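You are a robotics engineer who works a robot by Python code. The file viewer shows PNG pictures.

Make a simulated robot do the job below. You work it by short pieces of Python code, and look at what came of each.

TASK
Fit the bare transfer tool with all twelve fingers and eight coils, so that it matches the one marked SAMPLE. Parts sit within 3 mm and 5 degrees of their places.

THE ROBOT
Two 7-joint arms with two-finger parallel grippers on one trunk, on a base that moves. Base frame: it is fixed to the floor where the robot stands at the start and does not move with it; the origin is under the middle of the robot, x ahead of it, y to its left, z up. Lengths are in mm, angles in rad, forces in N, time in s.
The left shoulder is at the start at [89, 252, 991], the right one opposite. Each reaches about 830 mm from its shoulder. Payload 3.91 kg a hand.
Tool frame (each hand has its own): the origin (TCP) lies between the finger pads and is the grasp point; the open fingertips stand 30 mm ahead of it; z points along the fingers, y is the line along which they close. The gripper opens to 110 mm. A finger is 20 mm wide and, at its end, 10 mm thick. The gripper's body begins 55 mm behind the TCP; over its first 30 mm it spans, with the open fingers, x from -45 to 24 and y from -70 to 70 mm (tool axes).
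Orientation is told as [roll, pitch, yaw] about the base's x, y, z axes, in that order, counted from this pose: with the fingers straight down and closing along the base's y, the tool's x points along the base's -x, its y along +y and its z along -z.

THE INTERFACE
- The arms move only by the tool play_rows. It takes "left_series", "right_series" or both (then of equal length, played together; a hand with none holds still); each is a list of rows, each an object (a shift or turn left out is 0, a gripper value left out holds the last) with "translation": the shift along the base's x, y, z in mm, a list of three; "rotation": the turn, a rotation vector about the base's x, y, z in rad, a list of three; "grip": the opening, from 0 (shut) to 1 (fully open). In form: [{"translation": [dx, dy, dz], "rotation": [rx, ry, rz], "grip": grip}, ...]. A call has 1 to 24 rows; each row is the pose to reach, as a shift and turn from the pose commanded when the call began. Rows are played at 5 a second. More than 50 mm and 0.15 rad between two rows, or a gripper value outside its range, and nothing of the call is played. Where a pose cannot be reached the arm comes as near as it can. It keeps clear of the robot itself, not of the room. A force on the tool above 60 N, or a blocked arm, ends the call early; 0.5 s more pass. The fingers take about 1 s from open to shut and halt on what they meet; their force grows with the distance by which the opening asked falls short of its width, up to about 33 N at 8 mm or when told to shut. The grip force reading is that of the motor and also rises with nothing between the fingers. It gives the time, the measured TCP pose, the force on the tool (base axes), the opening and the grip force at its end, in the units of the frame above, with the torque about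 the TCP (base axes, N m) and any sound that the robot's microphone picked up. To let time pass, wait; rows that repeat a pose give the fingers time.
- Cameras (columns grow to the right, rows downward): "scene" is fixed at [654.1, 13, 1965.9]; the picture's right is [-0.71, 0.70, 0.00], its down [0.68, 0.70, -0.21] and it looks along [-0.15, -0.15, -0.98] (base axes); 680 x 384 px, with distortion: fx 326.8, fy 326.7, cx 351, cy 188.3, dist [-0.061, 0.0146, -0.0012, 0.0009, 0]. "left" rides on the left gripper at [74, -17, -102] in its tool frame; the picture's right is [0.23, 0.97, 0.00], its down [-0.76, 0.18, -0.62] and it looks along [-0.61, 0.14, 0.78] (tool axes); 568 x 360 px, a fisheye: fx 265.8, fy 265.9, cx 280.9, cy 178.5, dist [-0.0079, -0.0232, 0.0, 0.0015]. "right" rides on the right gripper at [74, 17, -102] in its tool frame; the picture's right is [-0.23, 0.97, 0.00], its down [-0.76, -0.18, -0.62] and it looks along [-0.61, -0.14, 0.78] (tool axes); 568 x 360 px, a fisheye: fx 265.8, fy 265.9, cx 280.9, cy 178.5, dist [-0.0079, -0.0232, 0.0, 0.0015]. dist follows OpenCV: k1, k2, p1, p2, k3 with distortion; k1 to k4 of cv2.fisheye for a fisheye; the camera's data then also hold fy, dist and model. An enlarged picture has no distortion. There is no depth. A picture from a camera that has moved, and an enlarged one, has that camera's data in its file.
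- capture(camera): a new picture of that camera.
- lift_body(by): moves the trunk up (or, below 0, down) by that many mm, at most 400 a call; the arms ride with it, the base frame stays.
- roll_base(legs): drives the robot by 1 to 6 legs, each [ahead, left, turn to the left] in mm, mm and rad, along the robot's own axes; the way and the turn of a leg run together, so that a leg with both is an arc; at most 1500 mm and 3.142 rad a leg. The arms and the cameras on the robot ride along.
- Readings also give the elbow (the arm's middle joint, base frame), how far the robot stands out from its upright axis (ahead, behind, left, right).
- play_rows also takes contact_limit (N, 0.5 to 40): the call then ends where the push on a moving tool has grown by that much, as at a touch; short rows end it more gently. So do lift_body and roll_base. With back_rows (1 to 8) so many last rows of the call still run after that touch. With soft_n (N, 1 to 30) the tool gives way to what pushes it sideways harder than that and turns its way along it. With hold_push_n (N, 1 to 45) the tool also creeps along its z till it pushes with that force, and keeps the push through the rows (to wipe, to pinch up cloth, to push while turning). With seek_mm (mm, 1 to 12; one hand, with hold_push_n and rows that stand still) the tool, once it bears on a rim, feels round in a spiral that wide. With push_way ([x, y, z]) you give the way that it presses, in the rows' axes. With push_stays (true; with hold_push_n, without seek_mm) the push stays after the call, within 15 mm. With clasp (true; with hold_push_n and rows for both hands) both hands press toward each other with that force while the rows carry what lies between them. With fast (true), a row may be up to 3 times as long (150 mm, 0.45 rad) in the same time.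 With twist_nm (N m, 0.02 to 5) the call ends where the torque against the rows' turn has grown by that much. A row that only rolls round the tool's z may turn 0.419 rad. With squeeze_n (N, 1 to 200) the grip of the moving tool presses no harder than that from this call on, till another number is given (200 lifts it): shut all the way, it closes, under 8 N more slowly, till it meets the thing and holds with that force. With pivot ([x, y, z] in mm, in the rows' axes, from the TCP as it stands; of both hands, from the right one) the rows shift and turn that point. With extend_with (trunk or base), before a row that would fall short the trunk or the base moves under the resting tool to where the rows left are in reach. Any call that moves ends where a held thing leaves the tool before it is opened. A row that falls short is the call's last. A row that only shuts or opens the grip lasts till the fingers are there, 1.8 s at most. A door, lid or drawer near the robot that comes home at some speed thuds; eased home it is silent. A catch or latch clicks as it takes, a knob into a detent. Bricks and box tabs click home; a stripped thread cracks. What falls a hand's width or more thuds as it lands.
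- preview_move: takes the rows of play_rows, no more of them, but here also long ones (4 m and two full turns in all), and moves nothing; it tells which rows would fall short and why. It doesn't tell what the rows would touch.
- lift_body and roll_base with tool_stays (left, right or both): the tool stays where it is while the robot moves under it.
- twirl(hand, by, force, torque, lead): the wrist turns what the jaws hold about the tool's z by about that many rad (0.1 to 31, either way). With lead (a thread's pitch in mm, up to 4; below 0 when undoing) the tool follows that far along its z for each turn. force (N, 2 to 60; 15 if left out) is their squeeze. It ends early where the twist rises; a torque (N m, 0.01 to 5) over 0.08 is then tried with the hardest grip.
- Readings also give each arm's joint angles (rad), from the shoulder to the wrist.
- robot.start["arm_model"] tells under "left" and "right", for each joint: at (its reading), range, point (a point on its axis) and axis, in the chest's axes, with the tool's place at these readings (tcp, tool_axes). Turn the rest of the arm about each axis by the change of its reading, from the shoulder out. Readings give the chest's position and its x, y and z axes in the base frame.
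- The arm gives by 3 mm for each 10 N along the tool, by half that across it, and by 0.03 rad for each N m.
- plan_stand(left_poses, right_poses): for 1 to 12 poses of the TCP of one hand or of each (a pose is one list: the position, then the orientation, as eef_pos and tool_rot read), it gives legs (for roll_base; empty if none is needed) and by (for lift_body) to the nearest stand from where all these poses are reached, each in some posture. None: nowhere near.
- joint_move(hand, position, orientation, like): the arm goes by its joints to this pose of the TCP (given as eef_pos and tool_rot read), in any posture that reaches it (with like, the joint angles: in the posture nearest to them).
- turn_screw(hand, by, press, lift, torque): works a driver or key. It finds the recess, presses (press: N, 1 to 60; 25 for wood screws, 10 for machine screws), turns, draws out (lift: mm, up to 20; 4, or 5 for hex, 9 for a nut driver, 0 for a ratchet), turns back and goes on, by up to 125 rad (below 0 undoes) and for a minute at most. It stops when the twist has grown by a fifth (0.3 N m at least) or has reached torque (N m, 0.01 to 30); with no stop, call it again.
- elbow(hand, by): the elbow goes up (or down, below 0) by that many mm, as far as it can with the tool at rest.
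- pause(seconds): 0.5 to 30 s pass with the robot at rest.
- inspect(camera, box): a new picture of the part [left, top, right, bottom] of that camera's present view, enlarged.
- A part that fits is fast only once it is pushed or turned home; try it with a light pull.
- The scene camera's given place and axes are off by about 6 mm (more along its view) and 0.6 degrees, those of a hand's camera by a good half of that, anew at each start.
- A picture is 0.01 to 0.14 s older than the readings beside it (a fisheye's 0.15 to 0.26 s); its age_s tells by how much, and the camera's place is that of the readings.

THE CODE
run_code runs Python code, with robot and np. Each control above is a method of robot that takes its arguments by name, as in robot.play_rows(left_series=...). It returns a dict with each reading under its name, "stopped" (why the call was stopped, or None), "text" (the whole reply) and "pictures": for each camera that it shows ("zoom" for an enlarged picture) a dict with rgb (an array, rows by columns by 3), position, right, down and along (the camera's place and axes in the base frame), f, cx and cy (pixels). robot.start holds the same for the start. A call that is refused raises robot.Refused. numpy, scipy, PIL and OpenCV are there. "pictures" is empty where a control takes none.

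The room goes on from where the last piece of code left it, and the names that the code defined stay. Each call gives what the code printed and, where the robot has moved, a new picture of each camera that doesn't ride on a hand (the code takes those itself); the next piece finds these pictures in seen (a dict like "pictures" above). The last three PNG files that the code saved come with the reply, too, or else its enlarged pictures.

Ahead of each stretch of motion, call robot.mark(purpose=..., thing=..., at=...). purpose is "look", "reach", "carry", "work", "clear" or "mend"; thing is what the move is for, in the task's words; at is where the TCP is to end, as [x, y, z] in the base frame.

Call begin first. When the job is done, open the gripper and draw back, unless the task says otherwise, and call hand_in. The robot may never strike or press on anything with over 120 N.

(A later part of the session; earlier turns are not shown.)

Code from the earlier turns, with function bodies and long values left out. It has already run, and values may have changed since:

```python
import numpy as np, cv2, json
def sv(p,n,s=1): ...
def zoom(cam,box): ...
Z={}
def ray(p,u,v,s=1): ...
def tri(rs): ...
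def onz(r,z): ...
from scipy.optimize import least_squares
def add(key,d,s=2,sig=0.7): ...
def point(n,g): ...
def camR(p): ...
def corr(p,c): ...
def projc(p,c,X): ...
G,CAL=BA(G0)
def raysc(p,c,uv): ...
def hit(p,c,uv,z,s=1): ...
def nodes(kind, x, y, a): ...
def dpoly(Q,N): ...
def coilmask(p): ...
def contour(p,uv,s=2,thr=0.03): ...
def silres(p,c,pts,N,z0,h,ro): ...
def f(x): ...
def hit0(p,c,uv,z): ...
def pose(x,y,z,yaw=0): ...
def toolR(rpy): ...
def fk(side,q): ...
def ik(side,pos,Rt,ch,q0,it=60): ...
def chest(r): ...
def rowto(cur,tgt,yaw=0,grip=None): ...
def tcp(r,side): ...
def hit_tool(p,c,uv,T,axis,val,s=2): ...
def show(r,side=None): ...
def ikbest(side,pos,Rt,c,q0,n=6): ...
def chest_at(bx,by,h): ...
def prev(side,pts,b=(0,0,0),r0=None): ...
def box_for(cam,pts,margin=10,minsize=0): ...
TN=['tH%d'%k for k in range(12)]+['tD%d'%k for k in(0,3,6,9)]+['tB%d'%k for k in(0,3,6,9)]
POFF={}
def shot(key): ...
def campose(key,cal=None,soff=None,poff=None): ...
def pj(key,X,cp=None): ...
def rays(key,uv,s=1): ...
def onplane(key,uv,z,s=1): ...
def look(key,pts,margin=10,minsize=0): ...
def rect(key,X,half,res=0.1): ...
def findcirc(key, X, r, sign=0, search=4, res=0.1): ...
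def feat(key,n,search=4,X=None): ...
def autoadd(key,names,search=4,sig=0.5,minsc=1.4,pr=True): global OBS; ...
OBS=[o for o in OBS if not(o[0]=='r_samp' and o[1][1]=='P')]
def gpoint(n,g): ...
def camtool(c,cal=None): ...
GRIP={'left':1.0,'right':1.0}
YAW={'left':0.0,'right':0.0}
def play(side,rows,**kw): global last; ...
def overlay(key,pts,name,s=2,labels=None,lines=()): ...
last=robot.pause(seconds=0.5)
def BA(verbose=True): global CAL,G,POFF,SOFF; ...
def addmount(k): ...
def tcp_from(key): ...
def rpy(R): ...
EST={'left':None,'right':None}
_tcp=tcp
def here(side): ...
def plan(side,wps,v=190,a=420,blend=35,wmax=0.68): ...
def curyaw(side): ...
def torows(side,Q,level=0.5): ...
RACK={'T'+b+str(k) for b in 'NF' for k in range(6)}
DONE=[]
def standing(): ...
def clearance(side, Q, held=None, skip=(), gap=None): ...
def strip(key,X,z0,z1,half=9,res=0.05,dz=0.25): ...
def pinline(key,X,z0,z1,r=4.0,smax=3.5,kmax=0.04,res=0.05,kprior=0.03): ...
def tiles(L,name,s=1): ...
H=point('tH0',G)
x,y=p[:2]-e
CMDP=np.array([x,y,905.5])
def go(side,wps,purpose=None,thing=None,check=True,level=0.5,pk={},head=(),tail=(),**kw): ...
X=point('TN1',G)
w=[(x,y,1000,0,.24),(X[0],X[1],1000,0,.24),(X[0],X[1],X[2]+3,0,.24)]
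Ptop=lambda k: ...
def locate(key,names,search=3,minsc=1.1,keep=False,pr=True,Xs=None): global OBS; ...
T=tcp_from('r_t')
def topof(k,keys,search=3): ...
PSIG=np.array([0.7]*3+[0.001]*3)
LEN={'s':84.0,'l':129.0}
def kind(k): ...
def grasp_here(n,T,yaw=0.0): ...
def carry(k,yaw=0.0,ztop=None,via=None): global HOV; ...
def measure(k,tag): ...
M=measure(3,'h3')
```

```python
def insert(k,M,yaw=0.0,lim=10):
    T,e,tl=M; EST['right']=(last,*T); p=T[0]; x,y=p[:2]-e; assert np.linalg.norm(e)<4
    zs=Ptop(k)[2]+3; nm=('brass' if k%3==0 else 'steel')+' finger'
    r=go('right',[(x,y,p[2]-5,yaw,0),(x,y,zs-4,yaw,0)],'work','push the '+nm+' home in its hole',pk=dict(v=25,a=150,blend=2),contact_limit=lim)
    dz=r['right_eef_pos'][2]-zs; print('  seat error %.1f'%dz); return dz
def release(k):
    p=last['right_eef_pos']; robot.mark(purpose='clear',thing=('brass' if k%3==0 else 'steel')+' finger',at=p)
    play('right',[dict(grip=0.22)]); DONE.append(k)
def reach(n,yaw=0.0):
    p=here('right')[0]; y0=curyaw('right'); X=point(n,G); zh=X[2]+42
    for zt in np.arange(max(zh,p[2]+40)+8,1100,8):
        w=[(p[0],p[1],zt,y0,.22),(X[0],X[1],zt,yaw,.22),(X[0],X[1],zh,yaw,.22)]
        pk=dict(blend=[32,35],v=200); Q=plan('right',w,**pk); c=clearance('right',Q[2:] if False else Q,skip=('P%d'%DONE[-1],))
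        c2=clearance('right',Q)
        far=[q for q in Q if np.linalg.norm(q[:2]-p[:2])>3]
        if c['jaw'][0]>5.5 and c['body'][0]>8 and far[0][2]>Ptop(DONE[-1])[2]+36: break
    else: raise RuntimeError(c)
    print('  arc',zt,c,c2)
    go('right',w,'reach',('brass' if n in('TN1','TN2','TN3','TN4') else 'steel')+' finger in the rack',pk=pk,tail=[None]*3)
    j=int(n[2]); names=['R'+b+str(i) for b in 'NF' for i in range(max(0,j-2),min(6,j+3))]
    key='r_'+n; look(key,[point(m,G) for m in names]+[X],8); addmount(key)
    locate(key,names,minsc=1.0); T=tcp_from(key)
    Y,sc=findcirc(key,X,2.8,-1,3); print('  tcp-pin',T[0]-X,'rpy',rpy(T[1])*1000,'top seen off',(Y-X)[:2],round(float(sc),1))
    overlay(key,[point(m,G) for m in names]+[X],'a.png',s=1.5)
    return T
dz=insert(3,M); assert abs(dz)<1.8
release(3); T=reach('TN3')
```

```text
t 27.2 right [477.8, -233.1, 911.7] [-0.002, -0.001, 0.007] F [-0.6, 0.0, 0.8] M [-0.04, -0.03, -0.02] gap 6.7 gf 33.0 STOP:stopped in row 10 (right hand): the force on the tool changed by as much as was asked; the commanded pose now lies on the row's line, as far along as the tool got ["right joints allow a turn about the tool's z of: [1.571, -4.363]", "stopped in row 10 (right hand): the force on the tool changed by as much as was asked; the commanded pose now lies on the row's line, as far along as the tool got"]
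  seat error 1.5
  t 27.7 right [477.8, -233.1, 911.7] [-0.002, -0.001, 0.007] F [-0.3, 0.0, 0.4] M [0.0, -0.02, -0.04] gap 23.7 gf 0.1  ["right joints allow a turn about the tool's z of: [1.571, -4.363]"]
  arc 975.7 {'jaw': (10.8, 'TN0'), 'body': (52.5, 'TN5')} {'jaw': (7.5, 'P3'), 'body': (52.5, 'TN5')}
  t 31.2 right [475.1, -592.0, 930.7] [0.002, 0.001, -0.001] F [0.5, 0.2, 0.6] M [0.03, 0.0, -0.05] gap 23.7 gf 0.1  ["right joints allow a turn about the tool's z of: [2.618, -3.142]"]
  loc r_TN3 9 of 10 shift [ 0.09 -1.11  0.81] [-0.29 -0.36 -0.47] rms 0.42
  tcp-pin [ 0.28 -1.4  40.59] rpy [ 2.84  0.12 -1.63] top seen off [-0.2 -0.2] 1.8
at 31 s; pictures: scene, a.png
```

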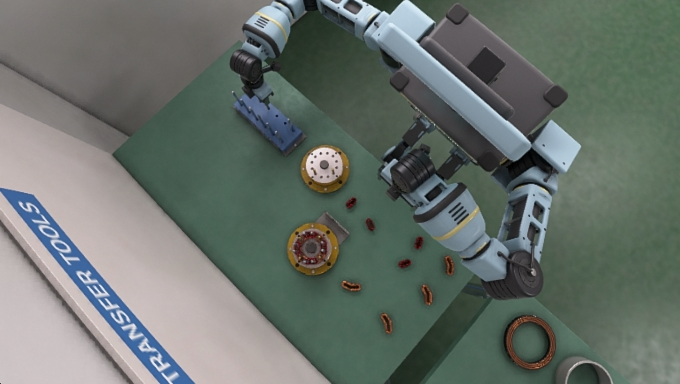

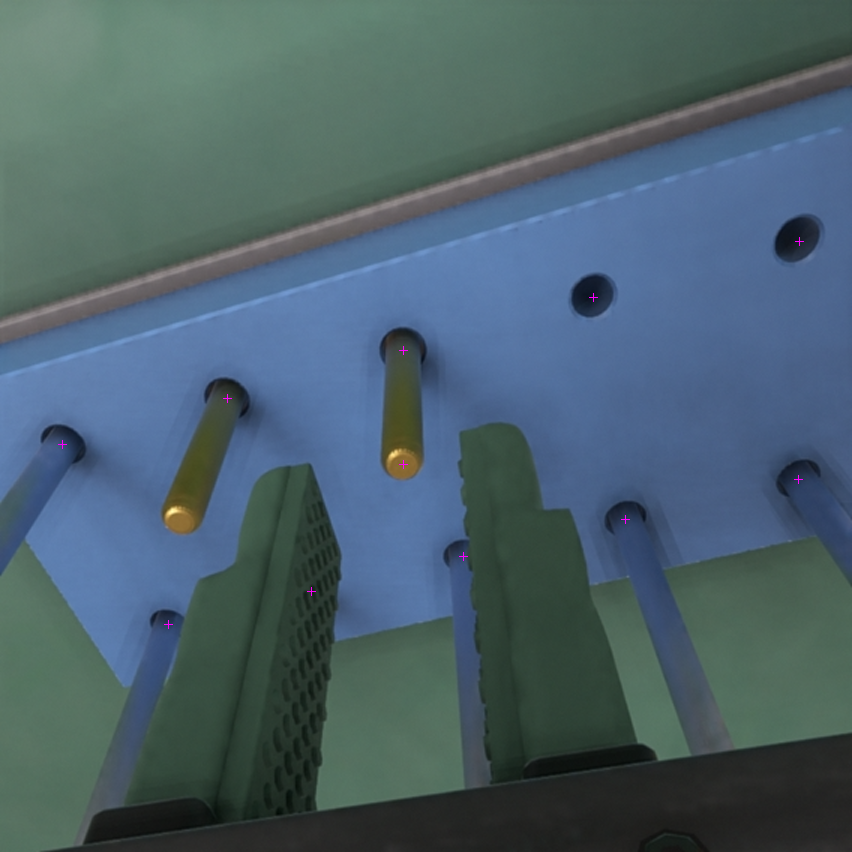

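```python
def check(ks=None,name=None):
    ks=DONE if ks is None else ks
    free=['tH%d'%j for j in range(12) if j not in DONE]+['tD0','tD3','tD6','tD9','tB3','tB6']
    look('l_t',[point(n,G) for n in TN[:16]]+[Ptop(k) for k in DONE],4); locate('l_t',free,pr=False)
    look('s_t',[point(n,G) for n in TN[:16]]+[Ptop(k) for k in DONE],4)
    for k in ks: print('  top',k,*topof(k,['l_t','s_t']))
    if name: overlay('l_t',[Ptop(k) for k in DONE],name,s=1.5)
check([3])
grasp_here('TN3',T); carry(9); M=measure(9,'h9')
```

```text
top 3 [ 0.14 -0.18  0.02] [0.11, 0.11]
  t 32.8 right [474.2, -589.5, 892.9] [0.002, 0.001, -0.001] F [0.7, -0.9, 0.5] M [-0.03, 0.0, 0.02] gap 6.8 gf 33.4  ["right joints allow a turn about the tool's z of: [2.618, -3.142]"]
  arc 1034.1761241535937 {'jaw': (22.0, 'TN4'), 'body': (15.6, 'TF2'), 'held': (12.6, 'TN0')}
  t 36.3 right [482.3, -324.6, 947.8] [-0.001, -0.002, -0.004] F [-0.3, -0.6, -0.1] M [0.02, -0.04, -0.04] gap 6.7 gf 33.2  ["right joints allow a turn about the tool's z of: [1.745, -4.014]"]
  loc r_h9 13 of 16 shift [ 0.31 -1.56 -1.01] [-0.41  0.05 -0.44] rms 1.09
  loc l_h9 14 of 16 shift [-0.53  0.43  0.41] [-0.09  0.14 -0.25] rms 0.27
  tcp-hole [ 0.1  -0.83 94.4 ] rpy [-1.25 -1.37 -2.95] | pin off [ 0.25 -0.42] slope [12.22 -3.09] scores 3.4 2.0 det -0.79
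at 36 s; pictures: scene, c.png, a.png, b.png
```

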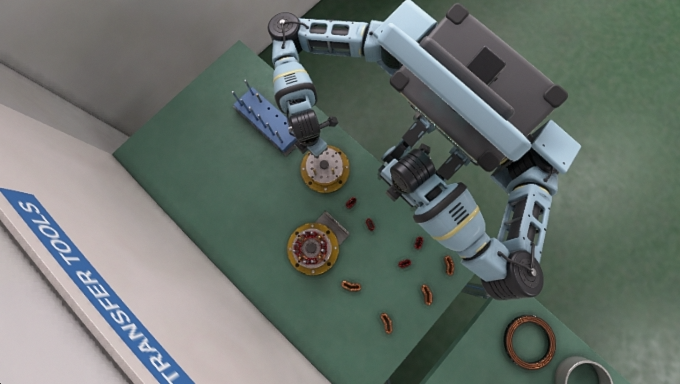

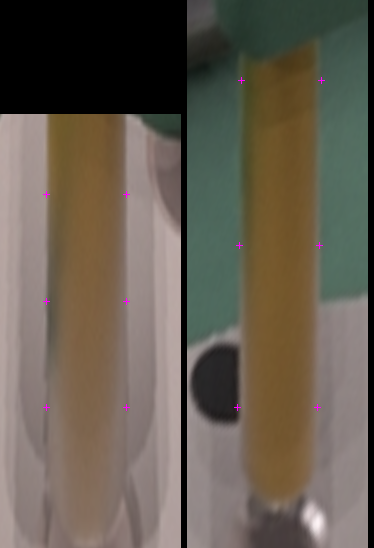

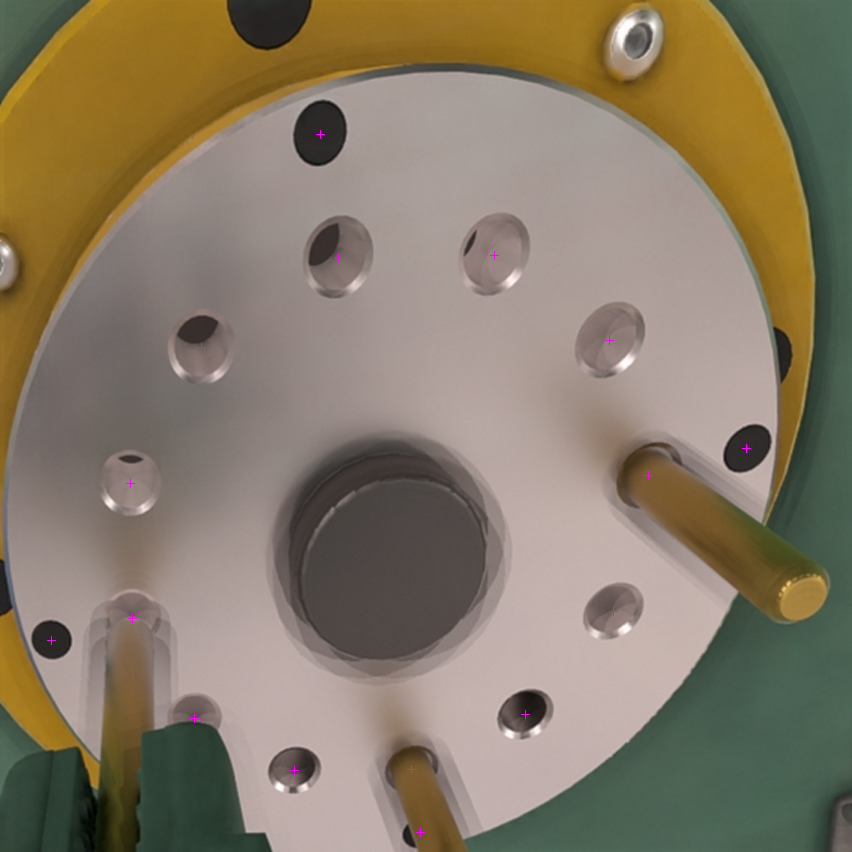

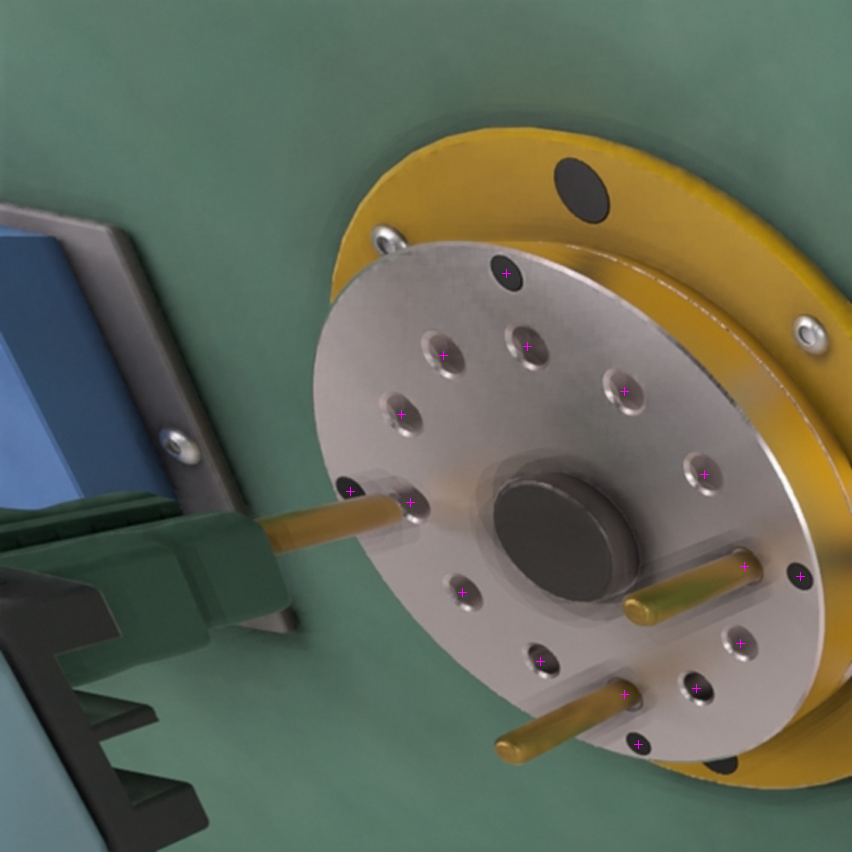

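```python
dz=insert(9,M); assert -1.5<dz<2.5
release(9); T=reach('TN4'); check([9]); assert np.linalg.norm((T[0]-point('TN4',G))[:2])<5
grasp_here('TN4',T); carry(6); M=measure(6,'h6')
```

```text
t 38.6 right [480.6, -323.9, 911.4] [-0.003, -0.001, 0.004] F [0.0, -0.5, 7.7] M [-0.07, 0.06, 0.02] gap 6.7 gf 32.9  ["right joints allow a turn about the tool's z of: [1.92, -4.014]"]
  seat error 1.2
  t 39.6 right [480.6, -323.9, 911.4] [-0.003, 0.001, 0.004] F [-0.6, 0.4, 0.5] M [-0.03, -0.03, -0.01] gap 23.8 gf 0.0  ["right joints allow a turn about the tool's z of: [1.92, -4.014]"]
  arc 975.4 {'jaw': (10.5, 'TN0'), 'body': (51.8, 'TN5')} {'jaw': (7.9, 'P9'), 'body': (51.8, 'TN5')}
  t 42.9 right [477.6, -635.0, 927.8] [0.0, -0.001, -0.002] F [0.4, 0.0, -0.7] M [0.02, -0.03, 0.02] gap 23.8 gf 0.1  ["right joints allow a turn about the tool's z of: [2.793, -3.142]"]
  loc r_TN4 7 of 8 shift [ 1.02 -1.06  0.02] [-0.4  -0.4   0.18] rms 0.57
  tcp-pin [ 1.07 -0.95 36.81] rpy [ 1.35 -0.59 -1.44] top seen off [-0.3 -0.2] 1.7
  top 9 [-0.43  0.32  0.98] [0.26, 0.26]
  t 44.8 right [475.5, -635.6, 893.1] [0.0, -0.001, -0.002] F [-0.1, -0.4, 0.3] M [-0.06, 0.03, 0.01] gap 6.7 gf 33.3  ["right joints allow a turn about the tool's z of: [2.793, -3.142]"]
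  arc 1034.1761241535937 {'jaw': (14.8, 'TN5'), 'body': (13.0, 'TN5'), 'held': (13.3, 'TN0')}
  t 48.9 right [434.5, -279.0, 949.3] [0.0, 0.002, 0.005] F [-0.9, 0.2, 0.1] M [-0.01, 0.0, 0.02] gap 6.6 gf 33.0  ["right joints allow a turn about the tool's z of: [1.571, -4.363]"]
  loc r_h6 10 of 15 shift [ 0.36 -0.11 -0.32] [-0.29 -0.01  0.26] rms 0.69
  loc l_h6 12 of 15 shift [-0.67  0.37  0.28] [-0.13  0.22 -0.34] rms 0.41
  tcp-hole [-0.    1.74 95.52] rpy [-0.29  1.76  6.71] | pin off [0.48 2.26] slope [-4.74 -4.92] scores 2.4 3.2 det -0.84
at 49 s; pictures: scene, c.png, a.png, b.png
```

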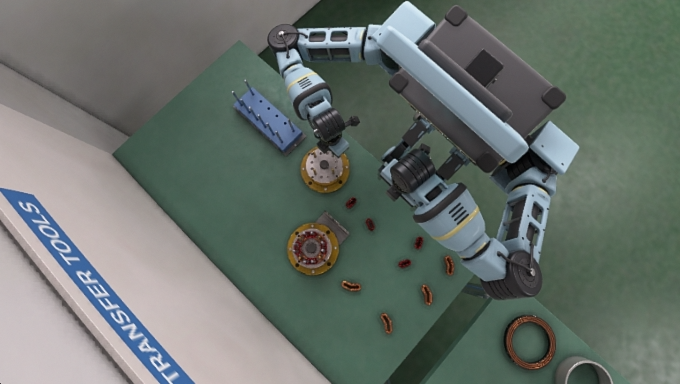

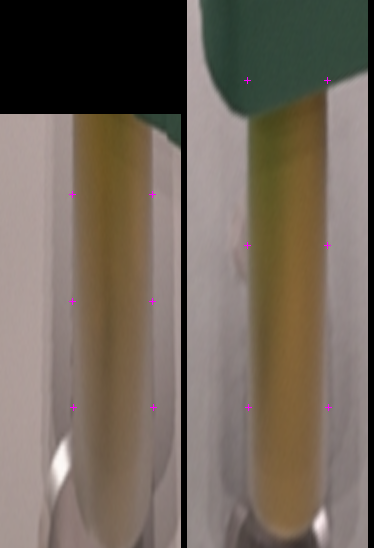

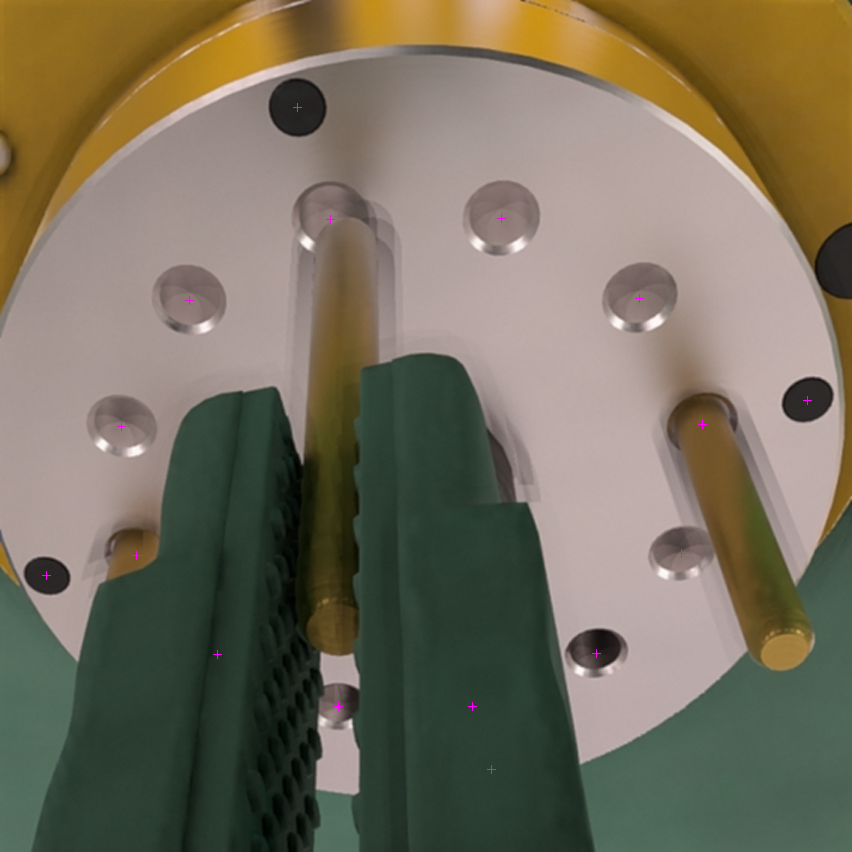

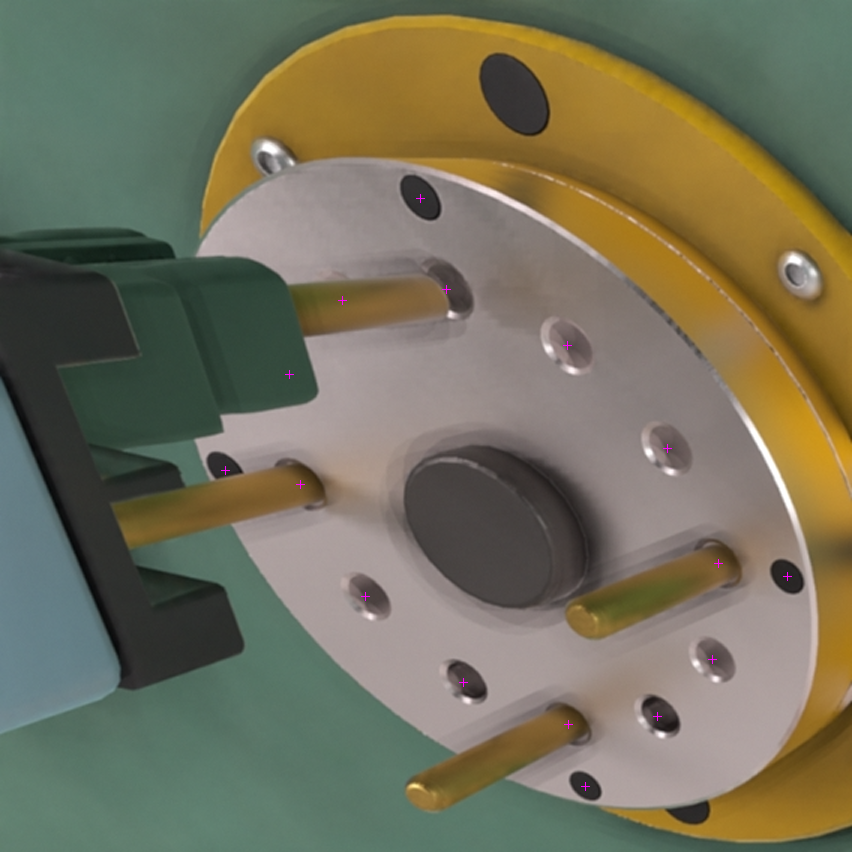

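```python
def release(k):
    was=last; p=last['right_eef_pos']; robot.mark(purpose='clear',thing=('brass' if k%3==0 else 'steel')+' finger',at=p)
    play('right',[dict(grip=0.22)]); DONE.append(k)
    if not was['stopped']:
        m,Rm=_tcp(last,'right'); EST['right']=(last,m-[0,0,3.0],Rm)
def reach(n,yaw=0.0):
    p=here('right')[0]; y0=curyaw('right'); X=point(n,G); zh=X[2]+42
    for zt in np.arange(max(zh,p[2]+40)+8,1100,6):
        w=[(p[0],p[1],zt,y0,.22),(X[0],X[1],zt,yaw,.22),(X[0],X[1],zh,yaw,.22)]
        pk=dict(blend=[30,35],v=200); Q=plan('right',w,**pk); hi=Q[np.argmax(Q[:,2]>p[2]+25):]
        c=clearance('right',Q); far=[q for q in Q if np.linalg.norm(q[:2]-p[:2])>2 or abs(q[3]-y0)>0.02]
        c0=clearance('right',Q[:1])
        if c['jaw'][0]>min(7.5,c0['jaw'][0]-0.6) and c['body'][0]>8 and far[0][2]>Ptop(DONE[-1])[2]+38: break
    else: raise RuntimeError(c)
    print('  arc',zt,c)
    go('right',w,'reach',('brass' if n in('TN1','TN2','TN3','TN4') else 'steel')+' finger in the rack',pk=pk,tail=[None]*3)
    j=int(n[2]); names=['R'+b+str(i) for b in 'NF' for i in range(max(0,j-2),min(6,j+3))]
    key='r_'+n; look(key,[point(m,G) for m in names]+[X],8); addmount(key)
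    locate(key,names,minsc=1.0); T=tcp_from(key)
    Y,sc=findcirc(key,X,2.8,-1,3); print('  tcp-pin',T[0]-X,'rpy',rpy(T[1])*1000,'top seen off',(Y-X)[:2],round(float(sc),1))
    overlay(key,[point(m,G) for m in names]+[X],'a.png',s=1.5)
    assert np.linalg.norm((T[0]-X)[:2])<5
    return T
def measure(k,tag):
    H=point('tH%d'%k,G); free=['tH%d'%j for j in range(12) if j not in DONE and j!=k]+['tD0','tD3','tD6','tD9','tB3','tB6','tB9']
    top=LEN[kind(k)]-27
    kr,kl='r_'+tag,'l_'+tag
    look(kr,[point(n,G) for n in TN[:16]]+[H+[0,0,top]],5); addmount(kr); locate(kr,free)
    look(kl,[point(n,G) for n in TN[:16]]+[H+[0,0,top]],4); locate(kl,free)
    T=tcp_from(kr); z0=H[2]+14
    a=pinline(kr,H,z0,H[2]+top*0.68,smax=4.5); b=pinline(kl,H,z0,H[2]+top*0.8,smax=4.5)
    A=np.array([a['n'][:2],b['n'][:2]]); sz=lambda z:np.array([t['s']+t['k']*(z-t['zm']) for t in(a,b)])
    off=lambda z:np.linalg.solve(A,sz(z))
    e=off(H[2]+16); tl=(off(H[2]+116)-e)/100
    ez=T[1][:,2]; et=(T[0]+ez*(H[2]+16-T[0][2])/ez[2]-H)[:2]
    ef=np.linalg.lstsq(np.r_[A/0.2,np.eye(2)/0.8],np.r_[sz(H[2]+16)/0.2,et/0.8],rcond=None)[0]
    print('  tcp-hole',T[0]-H,'rpy',rpy(T[1])*1000,'axis',et,'| pin off',e,'fused',ef,'slope',tl*1000,'scores %.1f %.1f'%(a['sc'],b['sc']),'det %.2f'%np.linalg.det(A))
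    tiles([a['im'],b['im']],'c.png',0.8); overlay(kr,[point(n,G) for n in TN[:16]],'a.png',s=1.5); overlay(kl,[point(n,G) for n in TN[:16]],'b.png',s=1.5)
    return T,ef,tl
dz=insert(6,M); assert -1.5<dz<2.5
release(6); T=reach('TN0'); check([6])
grasp_here('TN0',T); carry(1); M=measure(1,'h1')
```

```text
t 51.7 right [435.8, -281.3, 911.2] [0.0, 0.001, -0.004] F [-0.1, 0.7, 0.5] M [-0.01, -0.02, 0.05] gap 6.6 gf 33.0 STOP:stopped in row 10 (right hand): the force on the tool changed by as much as was asked; the commanded pose now lies on the row's line, as far along as the tool got ["right joints allow a turn about the tool's z of: [1.745, -4.363]", "stopped in row 10 (right hand): the force on the tool changed by as much as was asked; the commanded pose now lies on the row's line, as far along as the tool got"]
  seat error 1.0
  t 52.2 right [435.7, -281.4, 911.2] [0.0, 0.001, -0.004] F [0.0, 0.6, -0.1] M [0.01, 0.01, 0.0] gap 24.1 gf 0.0  ["right joints allow a turn about the tool's z of: [1.745, -4.363]"]
  arc 984.9466367220568 {'jaw': (7.5, 'P6'), 'body': (59.0, 'P6')}
  t 54.8 right [467.0, -459.9, 976.7] [0.0, 0.001, -0.004] F [-1.1, -1.2, -0.7] M [-0.02, 0.0, 0.04] gap 24.1 gf 0.0  ["right joints allow a turn about the tool's z of: [2.269, -3.665]"]
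  loc r_TN0 6 of 6 shift [-0.57 -0.63 -0.73] [ 0.01  0.25 -1.59] rms 0.97
  tcp-pin [-1.85 -1.17 41.34] rpy [-0.51  0.13 -3.66] top seen off [0.1 0. ] 1.7
  top 6 [-0.15  0.06  0.22] [0.0, 0.0]
  t 56.7 right [469.1, -459.4, 938.3] [0.0, 0.0, 0.006] F [-0.1, 1.0, 0.3] M [0.03, -0.04, 0.01] gap 6.6 gf 32.9  ["right joints allow a turn about the tool's z of: [2.269, -3.665]"]
  arc 1071.1761241535937 {'jaw': (45.5, 'TF0'), 'body': (59.1, 'TF0'), 'held': (12.8, 'P0')}
  t 60.0 right [517.0, -252.7, 993.2] [-0.002, 0.0, -0.005] F [-0.3, -0.4, -0.9] M [-0.02, 0.03, -0.01] gap 6.6 gf 32.8  ["right joints allow a turn about the tool's z of: [1.745, -4.189]"]
  loc r_h1 10 of 14 shift [ 0.06 -0.33 -0.55] [-0.06 -0.05 -0.99] rms 0.38
  loc l_h1 11 of 14 shift [-0.52  0.23  0.64] [-0.35  0.1  -0.27] rms 0.30
  tcp-hole [ -0.36   0.79 140.01] rpy [-1.97  0.92 -3.29] axis [-0.48  0.55] | pin off [-1.17  1.1 ] fused [-1.01  0.98] slope [0. 0.] scores 3.5 2.5 det -0.62
at 60 s; pictures: scene, c.png, a.png, b.png
```

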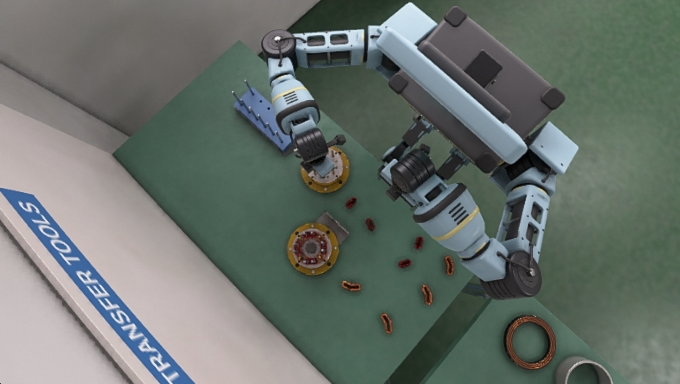

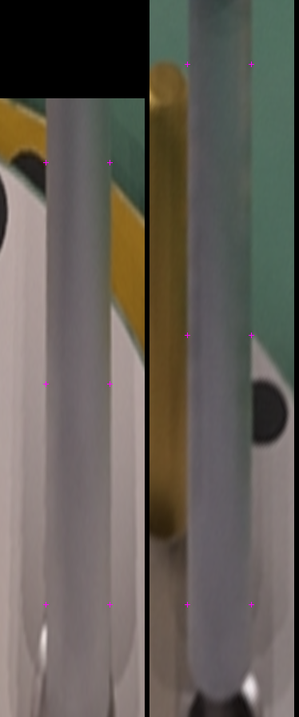

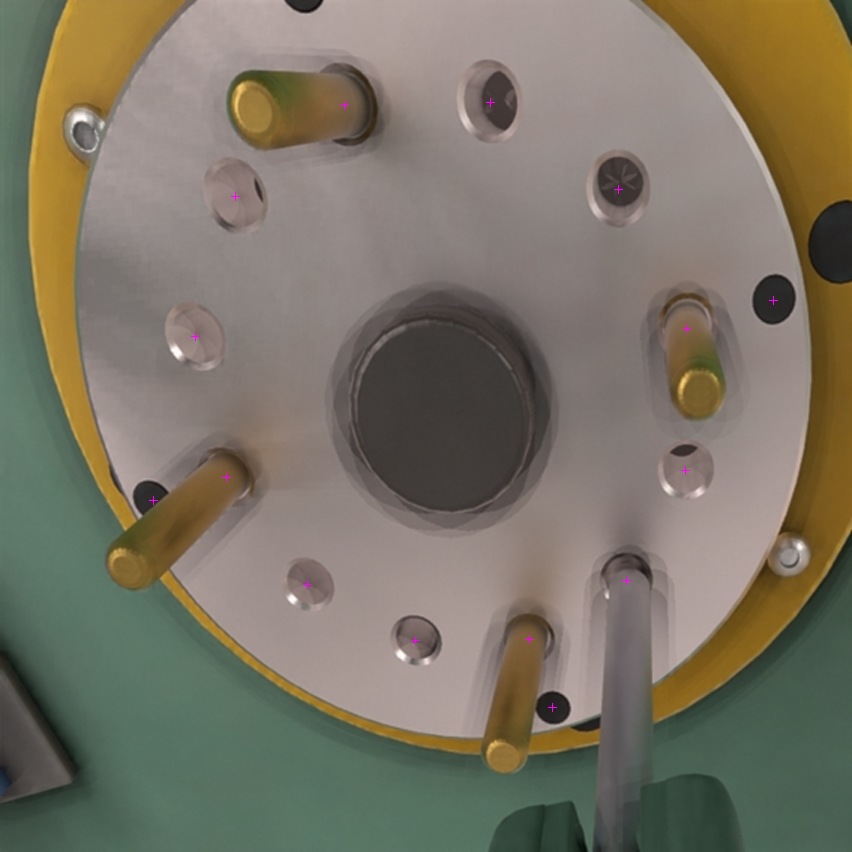

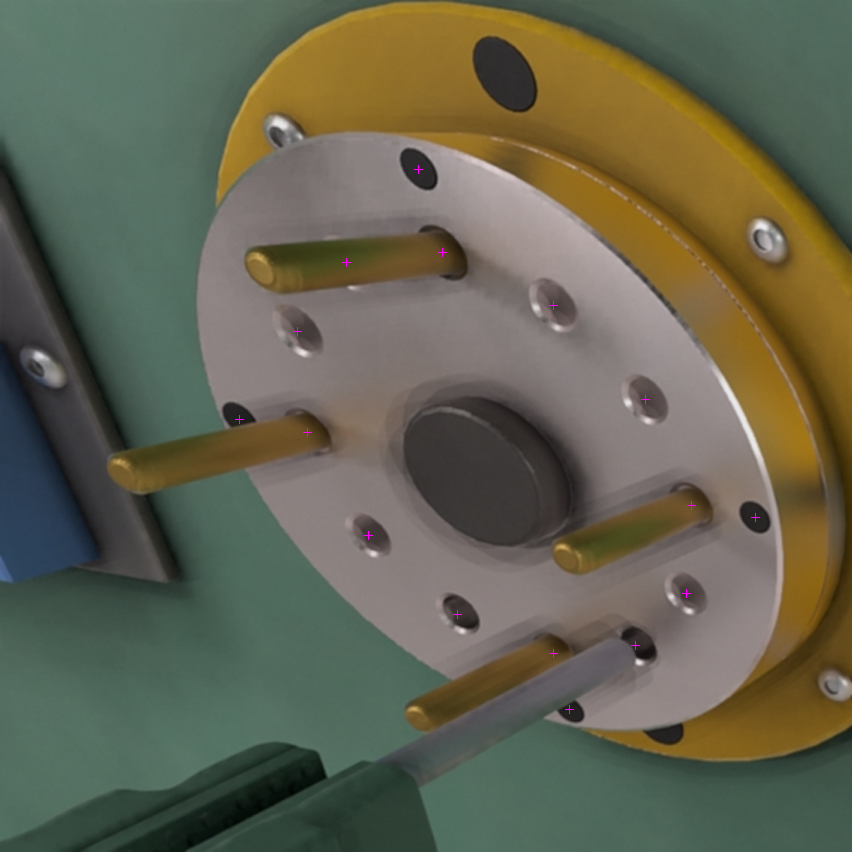

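```python
dz=insert(1,M); assert -1.5<dz<2.5
release(1); T=reach('TF0'); check([1])
grasp_here('TF0',T); carry(2,yaw=-0.45); M=measure(2,'h2')
H=point('tH2',G); print(clearance('right',np.array([[H[0],H[1],951,-0.45,.22]])))
```

```text
t 62.9 right [517.6, -254.7, 954.9] [-0.001, 0.0, -0.005] F [-0.1, 0.2, 1.0] M [-0.02, -0.04, -0.01] gap 6.6 gf 33.3 STOP:stopped in row 10 (right hand): the force on the tool changed by as much as was asked; the commanded pose now lies on the row's line, as far along as the tool got ["right joints allow a turn about the tool's z of: [1.745, -4.189]", "stopped in row 10 (right hand): the force on the tool changed by as much as was asked; the commanded pose now lies on the row's line, as far along as the tool got"]
  seat error -0.3
  t 63.5 right [517.5, -254.8, 954.8] [-0.001, 0.0, -0.005] F [1.2, 0.6, -0.2] M [0.0, 0.0, 0.02] gap 24.0 gf 0.0  ["right joints allow a turn about the tool's z of: [1.745, -4.189]"]
  arc 1014.8 {'jaw': (7.6, 'P1'), 'body': (57.6, 'P1')}
  t 66.4 right [529.9, -457.1, 976.7] [0.0, -0.001, 0.006] F [-0.1, 0.1, 0.3] M [-0.02, 0.01, 0.0] gap 24.0 gf 0.1  ["right joints allow a turn about the tool's z of: [2.269, -3.491]"]
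  loc r_TF0 6 of 6 shift [ 0.12 -0.94 -0.37] [-0.24 -0.13 -1.86] rms 0.73
  tcp-pin [ 1.51 -0.02 42.02] rpy [-0.14 -1.72  4.14] top seen off [ 0.3 -0.1] 1.8
  top 1 [-0.12  0.14  0.9 ] [0.23, 0.23]
  t 68.1 right [528.0, -456.5, 937.2] [-0.002, 0.0, 0.006] F [-0.5, -0.1, 0.5] M [-0.01, -0.01, -0.01] gap 6.5 gf 32.6  ["right joints allow a turn about the tool's z of: [2.269, -3.665]"]
Traceback (most recent call last):
  File "code38", line 4, in <module>
    grasp_here('TF0',T); carry(2,yaw=-0.45); M=measure(2,'h2')
                         ~~~~~^^^^^^^^^^^^^
  File "code33", line 18, in carry
    else: raise RuntimeError(c)
          ^^^^^^^^^^^^^^^^^^^^^
RuntimeError: {'jaw': (13.8, 'P1'), 'body': (57.6, 'TF1'), 'held': (10.5, 'P1')}
at 68 s; pictures: scene, a.png
```

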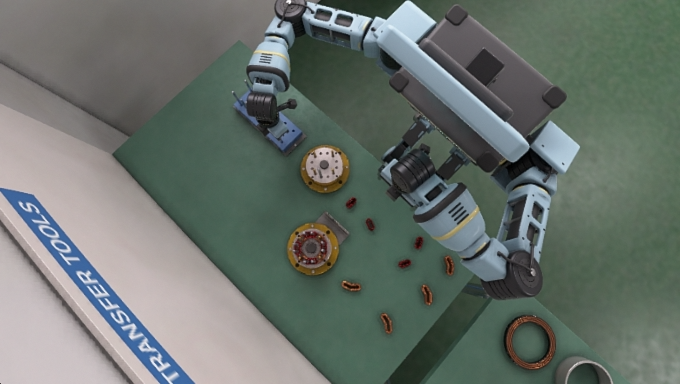

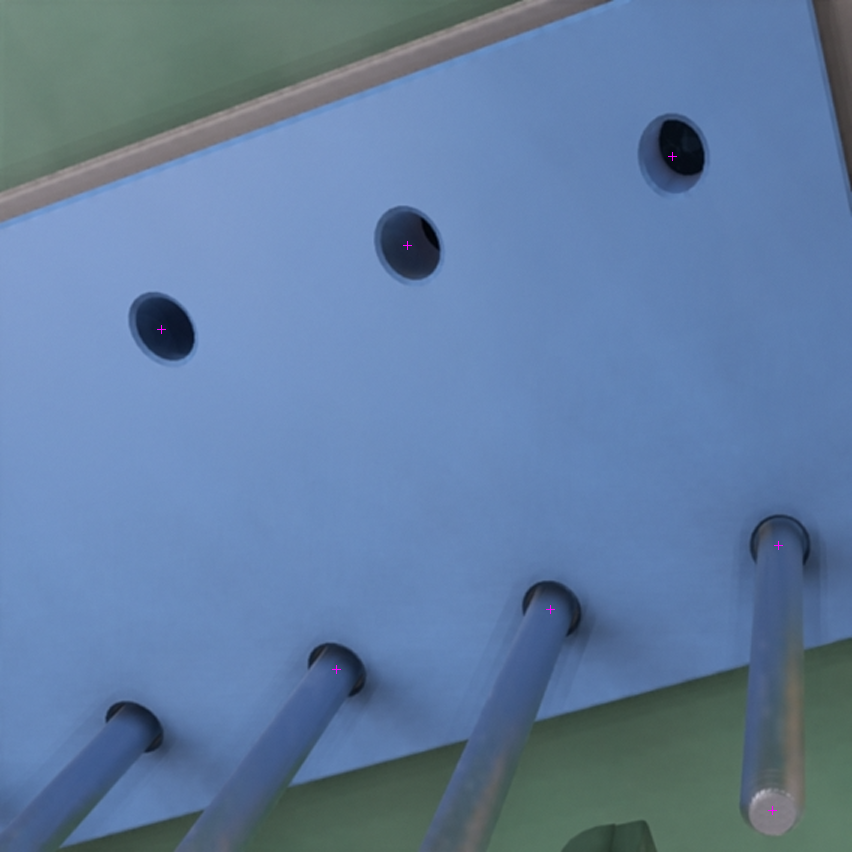

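```python
def carry(k,yaw=0.0):
    p=here('right')[0]; y0=curyaw('right'); H=point('tH%d'%k,G); L=LEN[kind(k)]+3
    zh=G['ztop']+L+8; dirn=(H-p)[:2]; dirn/=np.linalg.norm(dirn); nn=np.array([-dirn[1],dirn[0]]); opts=[]
    for zt in np.arange(zh+36,1125,10):
        for s in (0,22,-22): opts.append((zt+abs(s)*0.8,zt,s))
    for _,zt,s in sorted(opts):
        w=[(p[0],p[1],max(zt,p[2]+85),y0,0)]
        if s: v=H[:2]-dirn*45+nn*s; w.append((v[0],v[1],zt,yaw,0))
        w+=[(H[0],H[1],zt,yaw,0),(H[0],H[1],zh,yaw,0)]
        pk=dict(blend=[45]+[35]*(len(w)-2),v=200); c=clearance('right',plan('right',w,**pk),held=L,gap=8)
        if c['held'][0]>11.5 and c['jaw'][0]>6.5 and c['body'][0]>8: break
    else: raise RuntimeError(c)
    print('  arc',zt,s,c)
    go('right',w,'carry',('brass' if k%3==0 else 'steel')+' finger to its hole in the transfer tool',pk=pk,tail=[None]*3)
carry(2,yaw=-0.45); M=measure(2,'h2')
H=point('tH2',G); print(clearance('right',np.array([[H[0],H[1],951,-0.45,.22]])))
```

```text
arc 1059.1761241535937 22 {'jaw': (13.8, 'P1'), 'body': (57.6, 'TF1'), 'held': (14.0, 'P1')}
  t 71.6 right [499.7, -238.4, 993.5] [0.004, -0.004, -0.453] F [1.4, 0.3, -0.1] M [-0.01, 0.02, 0.0] gap 6.5 gf 33.2  ["right joints allow a turn about the tool's z of: [1.222, -4.712]"]
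  loc r_h2 9 of 13 shift [ 0.81 -0.07 -0.2 ] [ 0.06 -0.42 -0.88] rms 0.40
  loc l_h2 11 of 13 shift [-0.45  0.22  0.09] [-0.03  0.02 -0.66] rms 0.49
  tcp-hole [ -0.12   0.06 140.26] rpy [   4.06   -2.86 -452.11] axis [0.42 0.36] | pin off [0.33 1.69] fused [0.77 1.18] slope [  8.91 -23.13] scores 4.4 2.3 det -0.26
{'jaw': (8.5, 'P1'), 'body': (53.8, 'P1')}
at 72 s; pictures: scene, c.png, a.png, b.png
```

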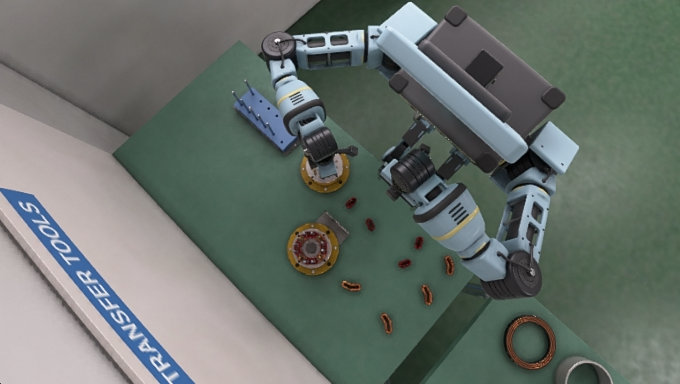

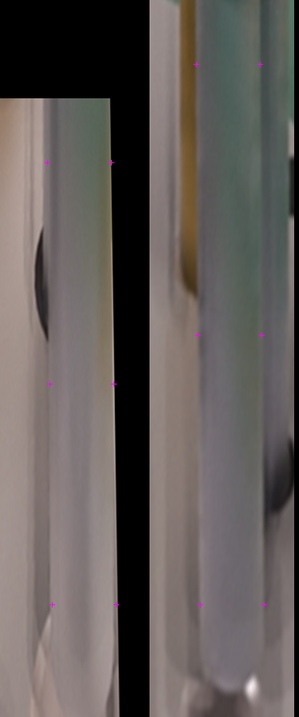

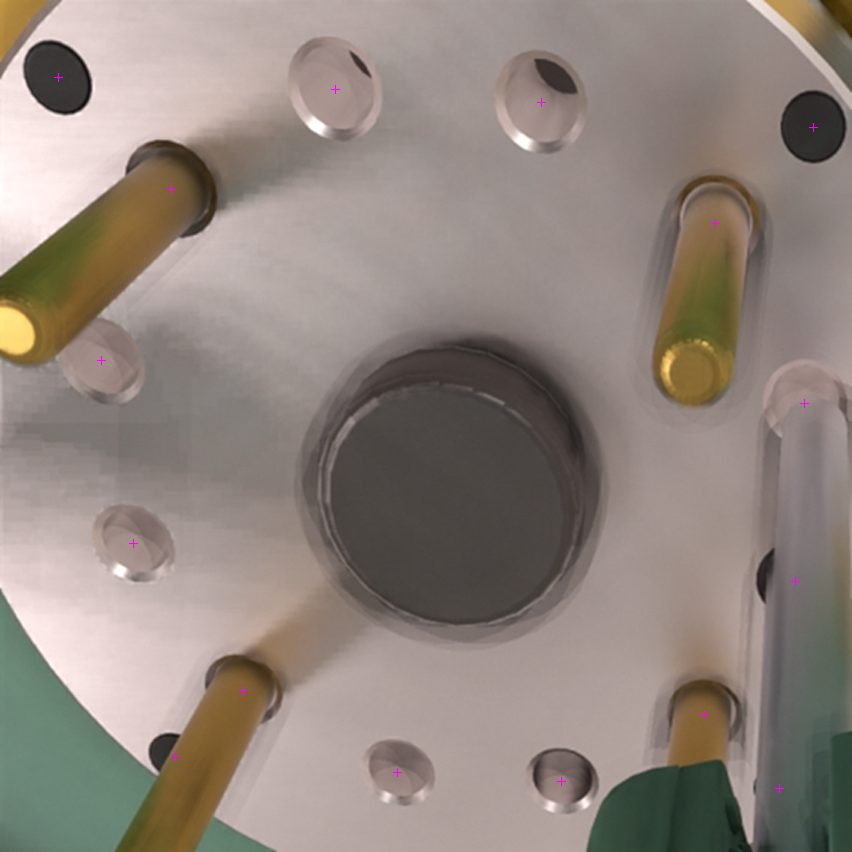

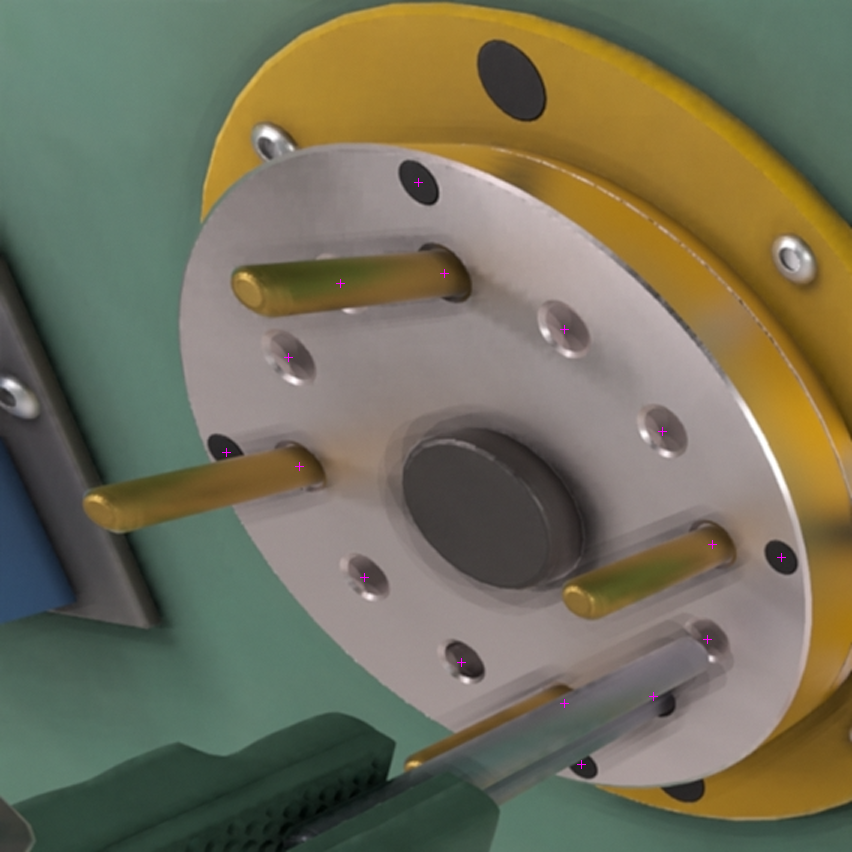

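```python
def measure(k,tag):
    H=point('tH%d'%k,G); free=['tH%d'%j for j in range(12) if j not in DONE and j!=k]+['tD0','tD3','tD6','tD9','tB3','tB6','tB9']
    top=LEN[kind(k)]-27
    kr,kl='r_'+tag,'l_'+tag
    look(kr,[point(n,G) for n in TN[:16]]+[H+[0,0,top]],12); addmount(kr); locate(kr,free)
    look(kl,[point(n,G) for n in TN[:16]]+[H+[0,0,top]],4); locate(kl,free)
    look(kr+'p',[H+[0,0,-8],H+[0,0,top]],14,minsize=110); assert shot(kr+'p')==shot(kr)
    T=tcp_from(kr); z0=H[2]+14
    a=pinline(kr+'p',H,z0,H[2]+top*0.68,smax=4.5); b=pinline(kl,H,z0,H[2]+top*0.8,smax=4.5)
    A=np.array([a['n'][:2],b['n'][:2]]); sz=lambda z:np.array([t['s']+t['k']*(z-t['zm']) for t in(a,b)])
    off=lambda z:np.linalg.solve(A,sz(z))
    e=off(H[2]+16); tl=(off(H[2]+116)-e)/100
    ez=T[1][:,2]; et=(T[0]+ez*(H[2]+16-T[0][2])/ez[2]-H)[:2]
    ef=np.linalg.lstsq(np.r_[A/0.2,np.eye(2)/0.8],np.r_[sz(H[2]+16)/0.2,et/0.8],rcond=None)[0]
    print('  tcp-hole',T[0]-H,'rpy',rpy(T[1])*1000,'axis',et,'| pin off',e,'fused',ef,'slope',tl*1000,'scores %.1f %.1f'%(a['sc'],b['sc']),'det %.2f'%np.linalg.det(A))
    tiles([a['im'],b['im']],'c.png',0.8); overlay(kr,[point(n,G) for n in TN[:16]],'a.png',s=1.3); overlay(kl,[point(n,G) for n in TN[:16]],'b.png',s=1.3)
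    return T,ef,tl
M=measure(2,'h2')
```

```text
loc r_h2 9 of 13 shift [ 0.81 -0.02 -0.12] [-0.03 -0.51 -0.88] rms 0.39
  loc l_h2 11 of 13 shift [-0.45  0.2   0.08] [-0.02  0.06 -0.57] rms 0.41
  tcp-hole [ -0.11   0.1  140.35] rpy [   4.02   -2.97 -452.11] axis [0.44 0.39] | pin off [0.78 1.05] fused [0.88 0.91] slope [  0.   -10.45] scores 3.1 2.3 det -0.26
at 72 s; pictures: c.png, a.png, b.png
```

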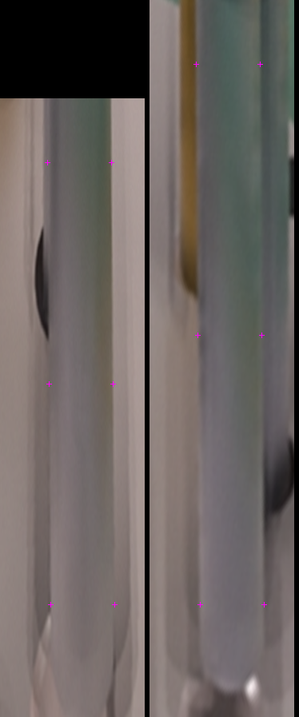

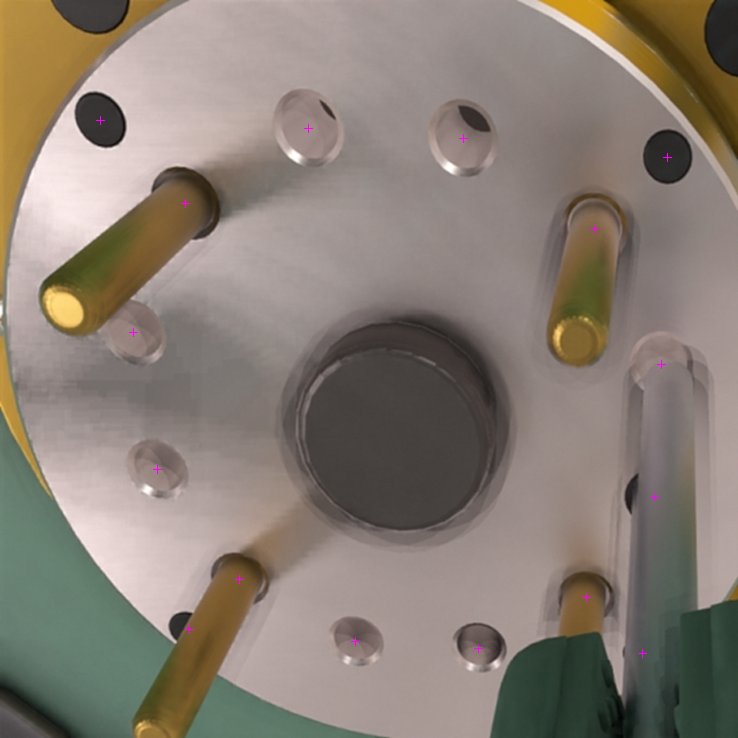

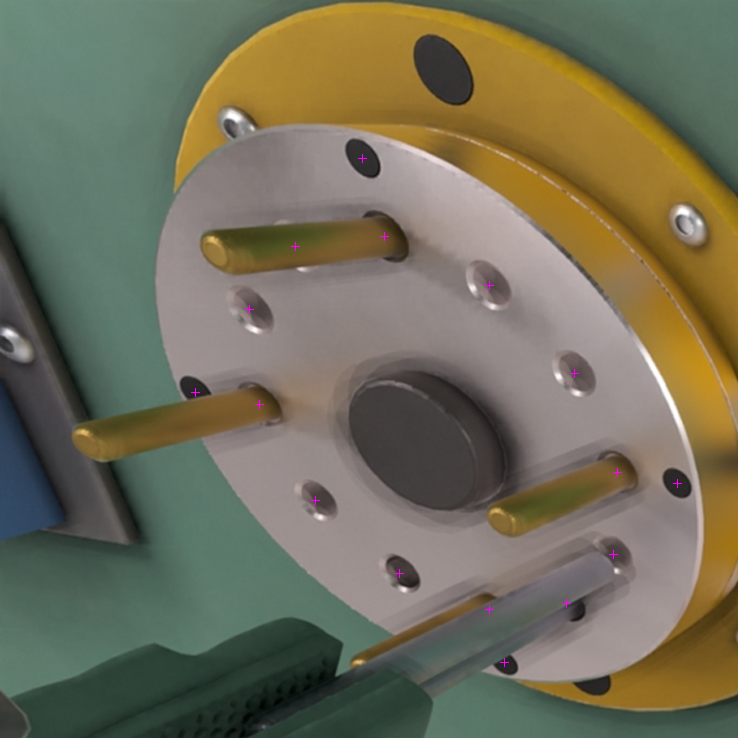

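```python
dz=insert(2,M,yaw=-0.45); assert -1.5<dz<2.5
release(2); T=reach('TF1'); check([2])
grasp_here('TF1',T); carry(4); M=measure(4,'h4')
```

```text
t 74.6 right [498.3, -239.4, 955.9] [0.002, -0.004, -0.452] F [0.9, -0.1, 0.7] M [0.0, -0.06, -0.02] gap 6.5 gf 33.0 STOP:stopped in row 10 (right hand): the force on the tool changed by as much as was asked; the commanded pose now lies on the row's line, as far along as the tool got ["right joints allow a turn about the tool's z of: [1.222, -4.712]", "stopped in row 10 (right hand): the force on the tool changed by as much as was asked; the commanded pose now lies on the row's line, as far along as the tool got"]
  seat error 0.7
  t 75.1 right [498.0, -239.2, 957.0] [0.002, -0.006, -0.452] F [0.3, 0.8, -0.6] M [0.0, -0.01, -0.01] gap 23.8 gf 0.1  ["right joints allow a turn about the tool's z of: [1.222, -4.712]"]
  arc 1011.0 {'jaw': (6.3, 'P2'), 'body': (59.8, 'P2')}
  t 78.2 right [530.2, -501.4, 975.2] [-0.003, 0.0, -0.001] F [-0.1, 0.1, 0.6] M [-0.01, 0.01, -0.04] gap 23.8 gf 0.0  ["right joints allow a turn about the tool's z of: [2.443, -3.491]"]
  loc r_TF1 8 of 8 shift [ 0.49 -0.92 -0.2 ] [-0.39 -0.31 -0.79] rms 0.58
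  tcp-pin [ 0.92 -0.53 40.82] rpy [-1.85  0.06 -1.68] top seen off [ 0.  -0.1] 1.9
  top 2 [-0.34 -0.27  0.95] [0.13, 0.13]
  t 79.9 right [530.1, -500.1, 938.2] [-0.003, 0.001, -0.001] F [-0.6, 0.4, -0.4] M [-0.02, 0.0, 0.01] gap 6.6 gf 33.2  ["right joints allow a turn about the tool's z of: [2.443, -3.491]"]
  arc 1059.1761241535937 0 {'jaw': (21.3, 'TF2'), 'body': (58.1, 'TF2'), 'held': (15.6, 'P3')}
  t 83.4 right [454.2, -240.6, 992.4] [0.002, 0.006, 0.007] F [-0.3, 0.8, -0.8] M [0.0, 0.01, -0.03] gap 6.6 gf 32.9  ["right joints allow a turn about the tool's z of: [1.571, -4.363]"]
  loc r_h4 8 of 12 shift [-0.37 -0.93 -0.95] [-0.21  0.4  -0.21] rms 0.26
  loc l_h4 8 of 12 shift [-0.48  0.11  0.15] [-0.13  0.18 -0.45] rms 0.33
  tcp-hole [ -0.81  -0.3  139.64] rpy [0.03 3.91 5.58] axis [-1.29 -0.3 ] | pin off [-0.95  0.44] fused [-0.94  0.4 ] slope [ 2.51 -0.62] scores 2.7 3.2 det -0.77
at 83 s; pictures: scene, c.png, a.png, b.png
```

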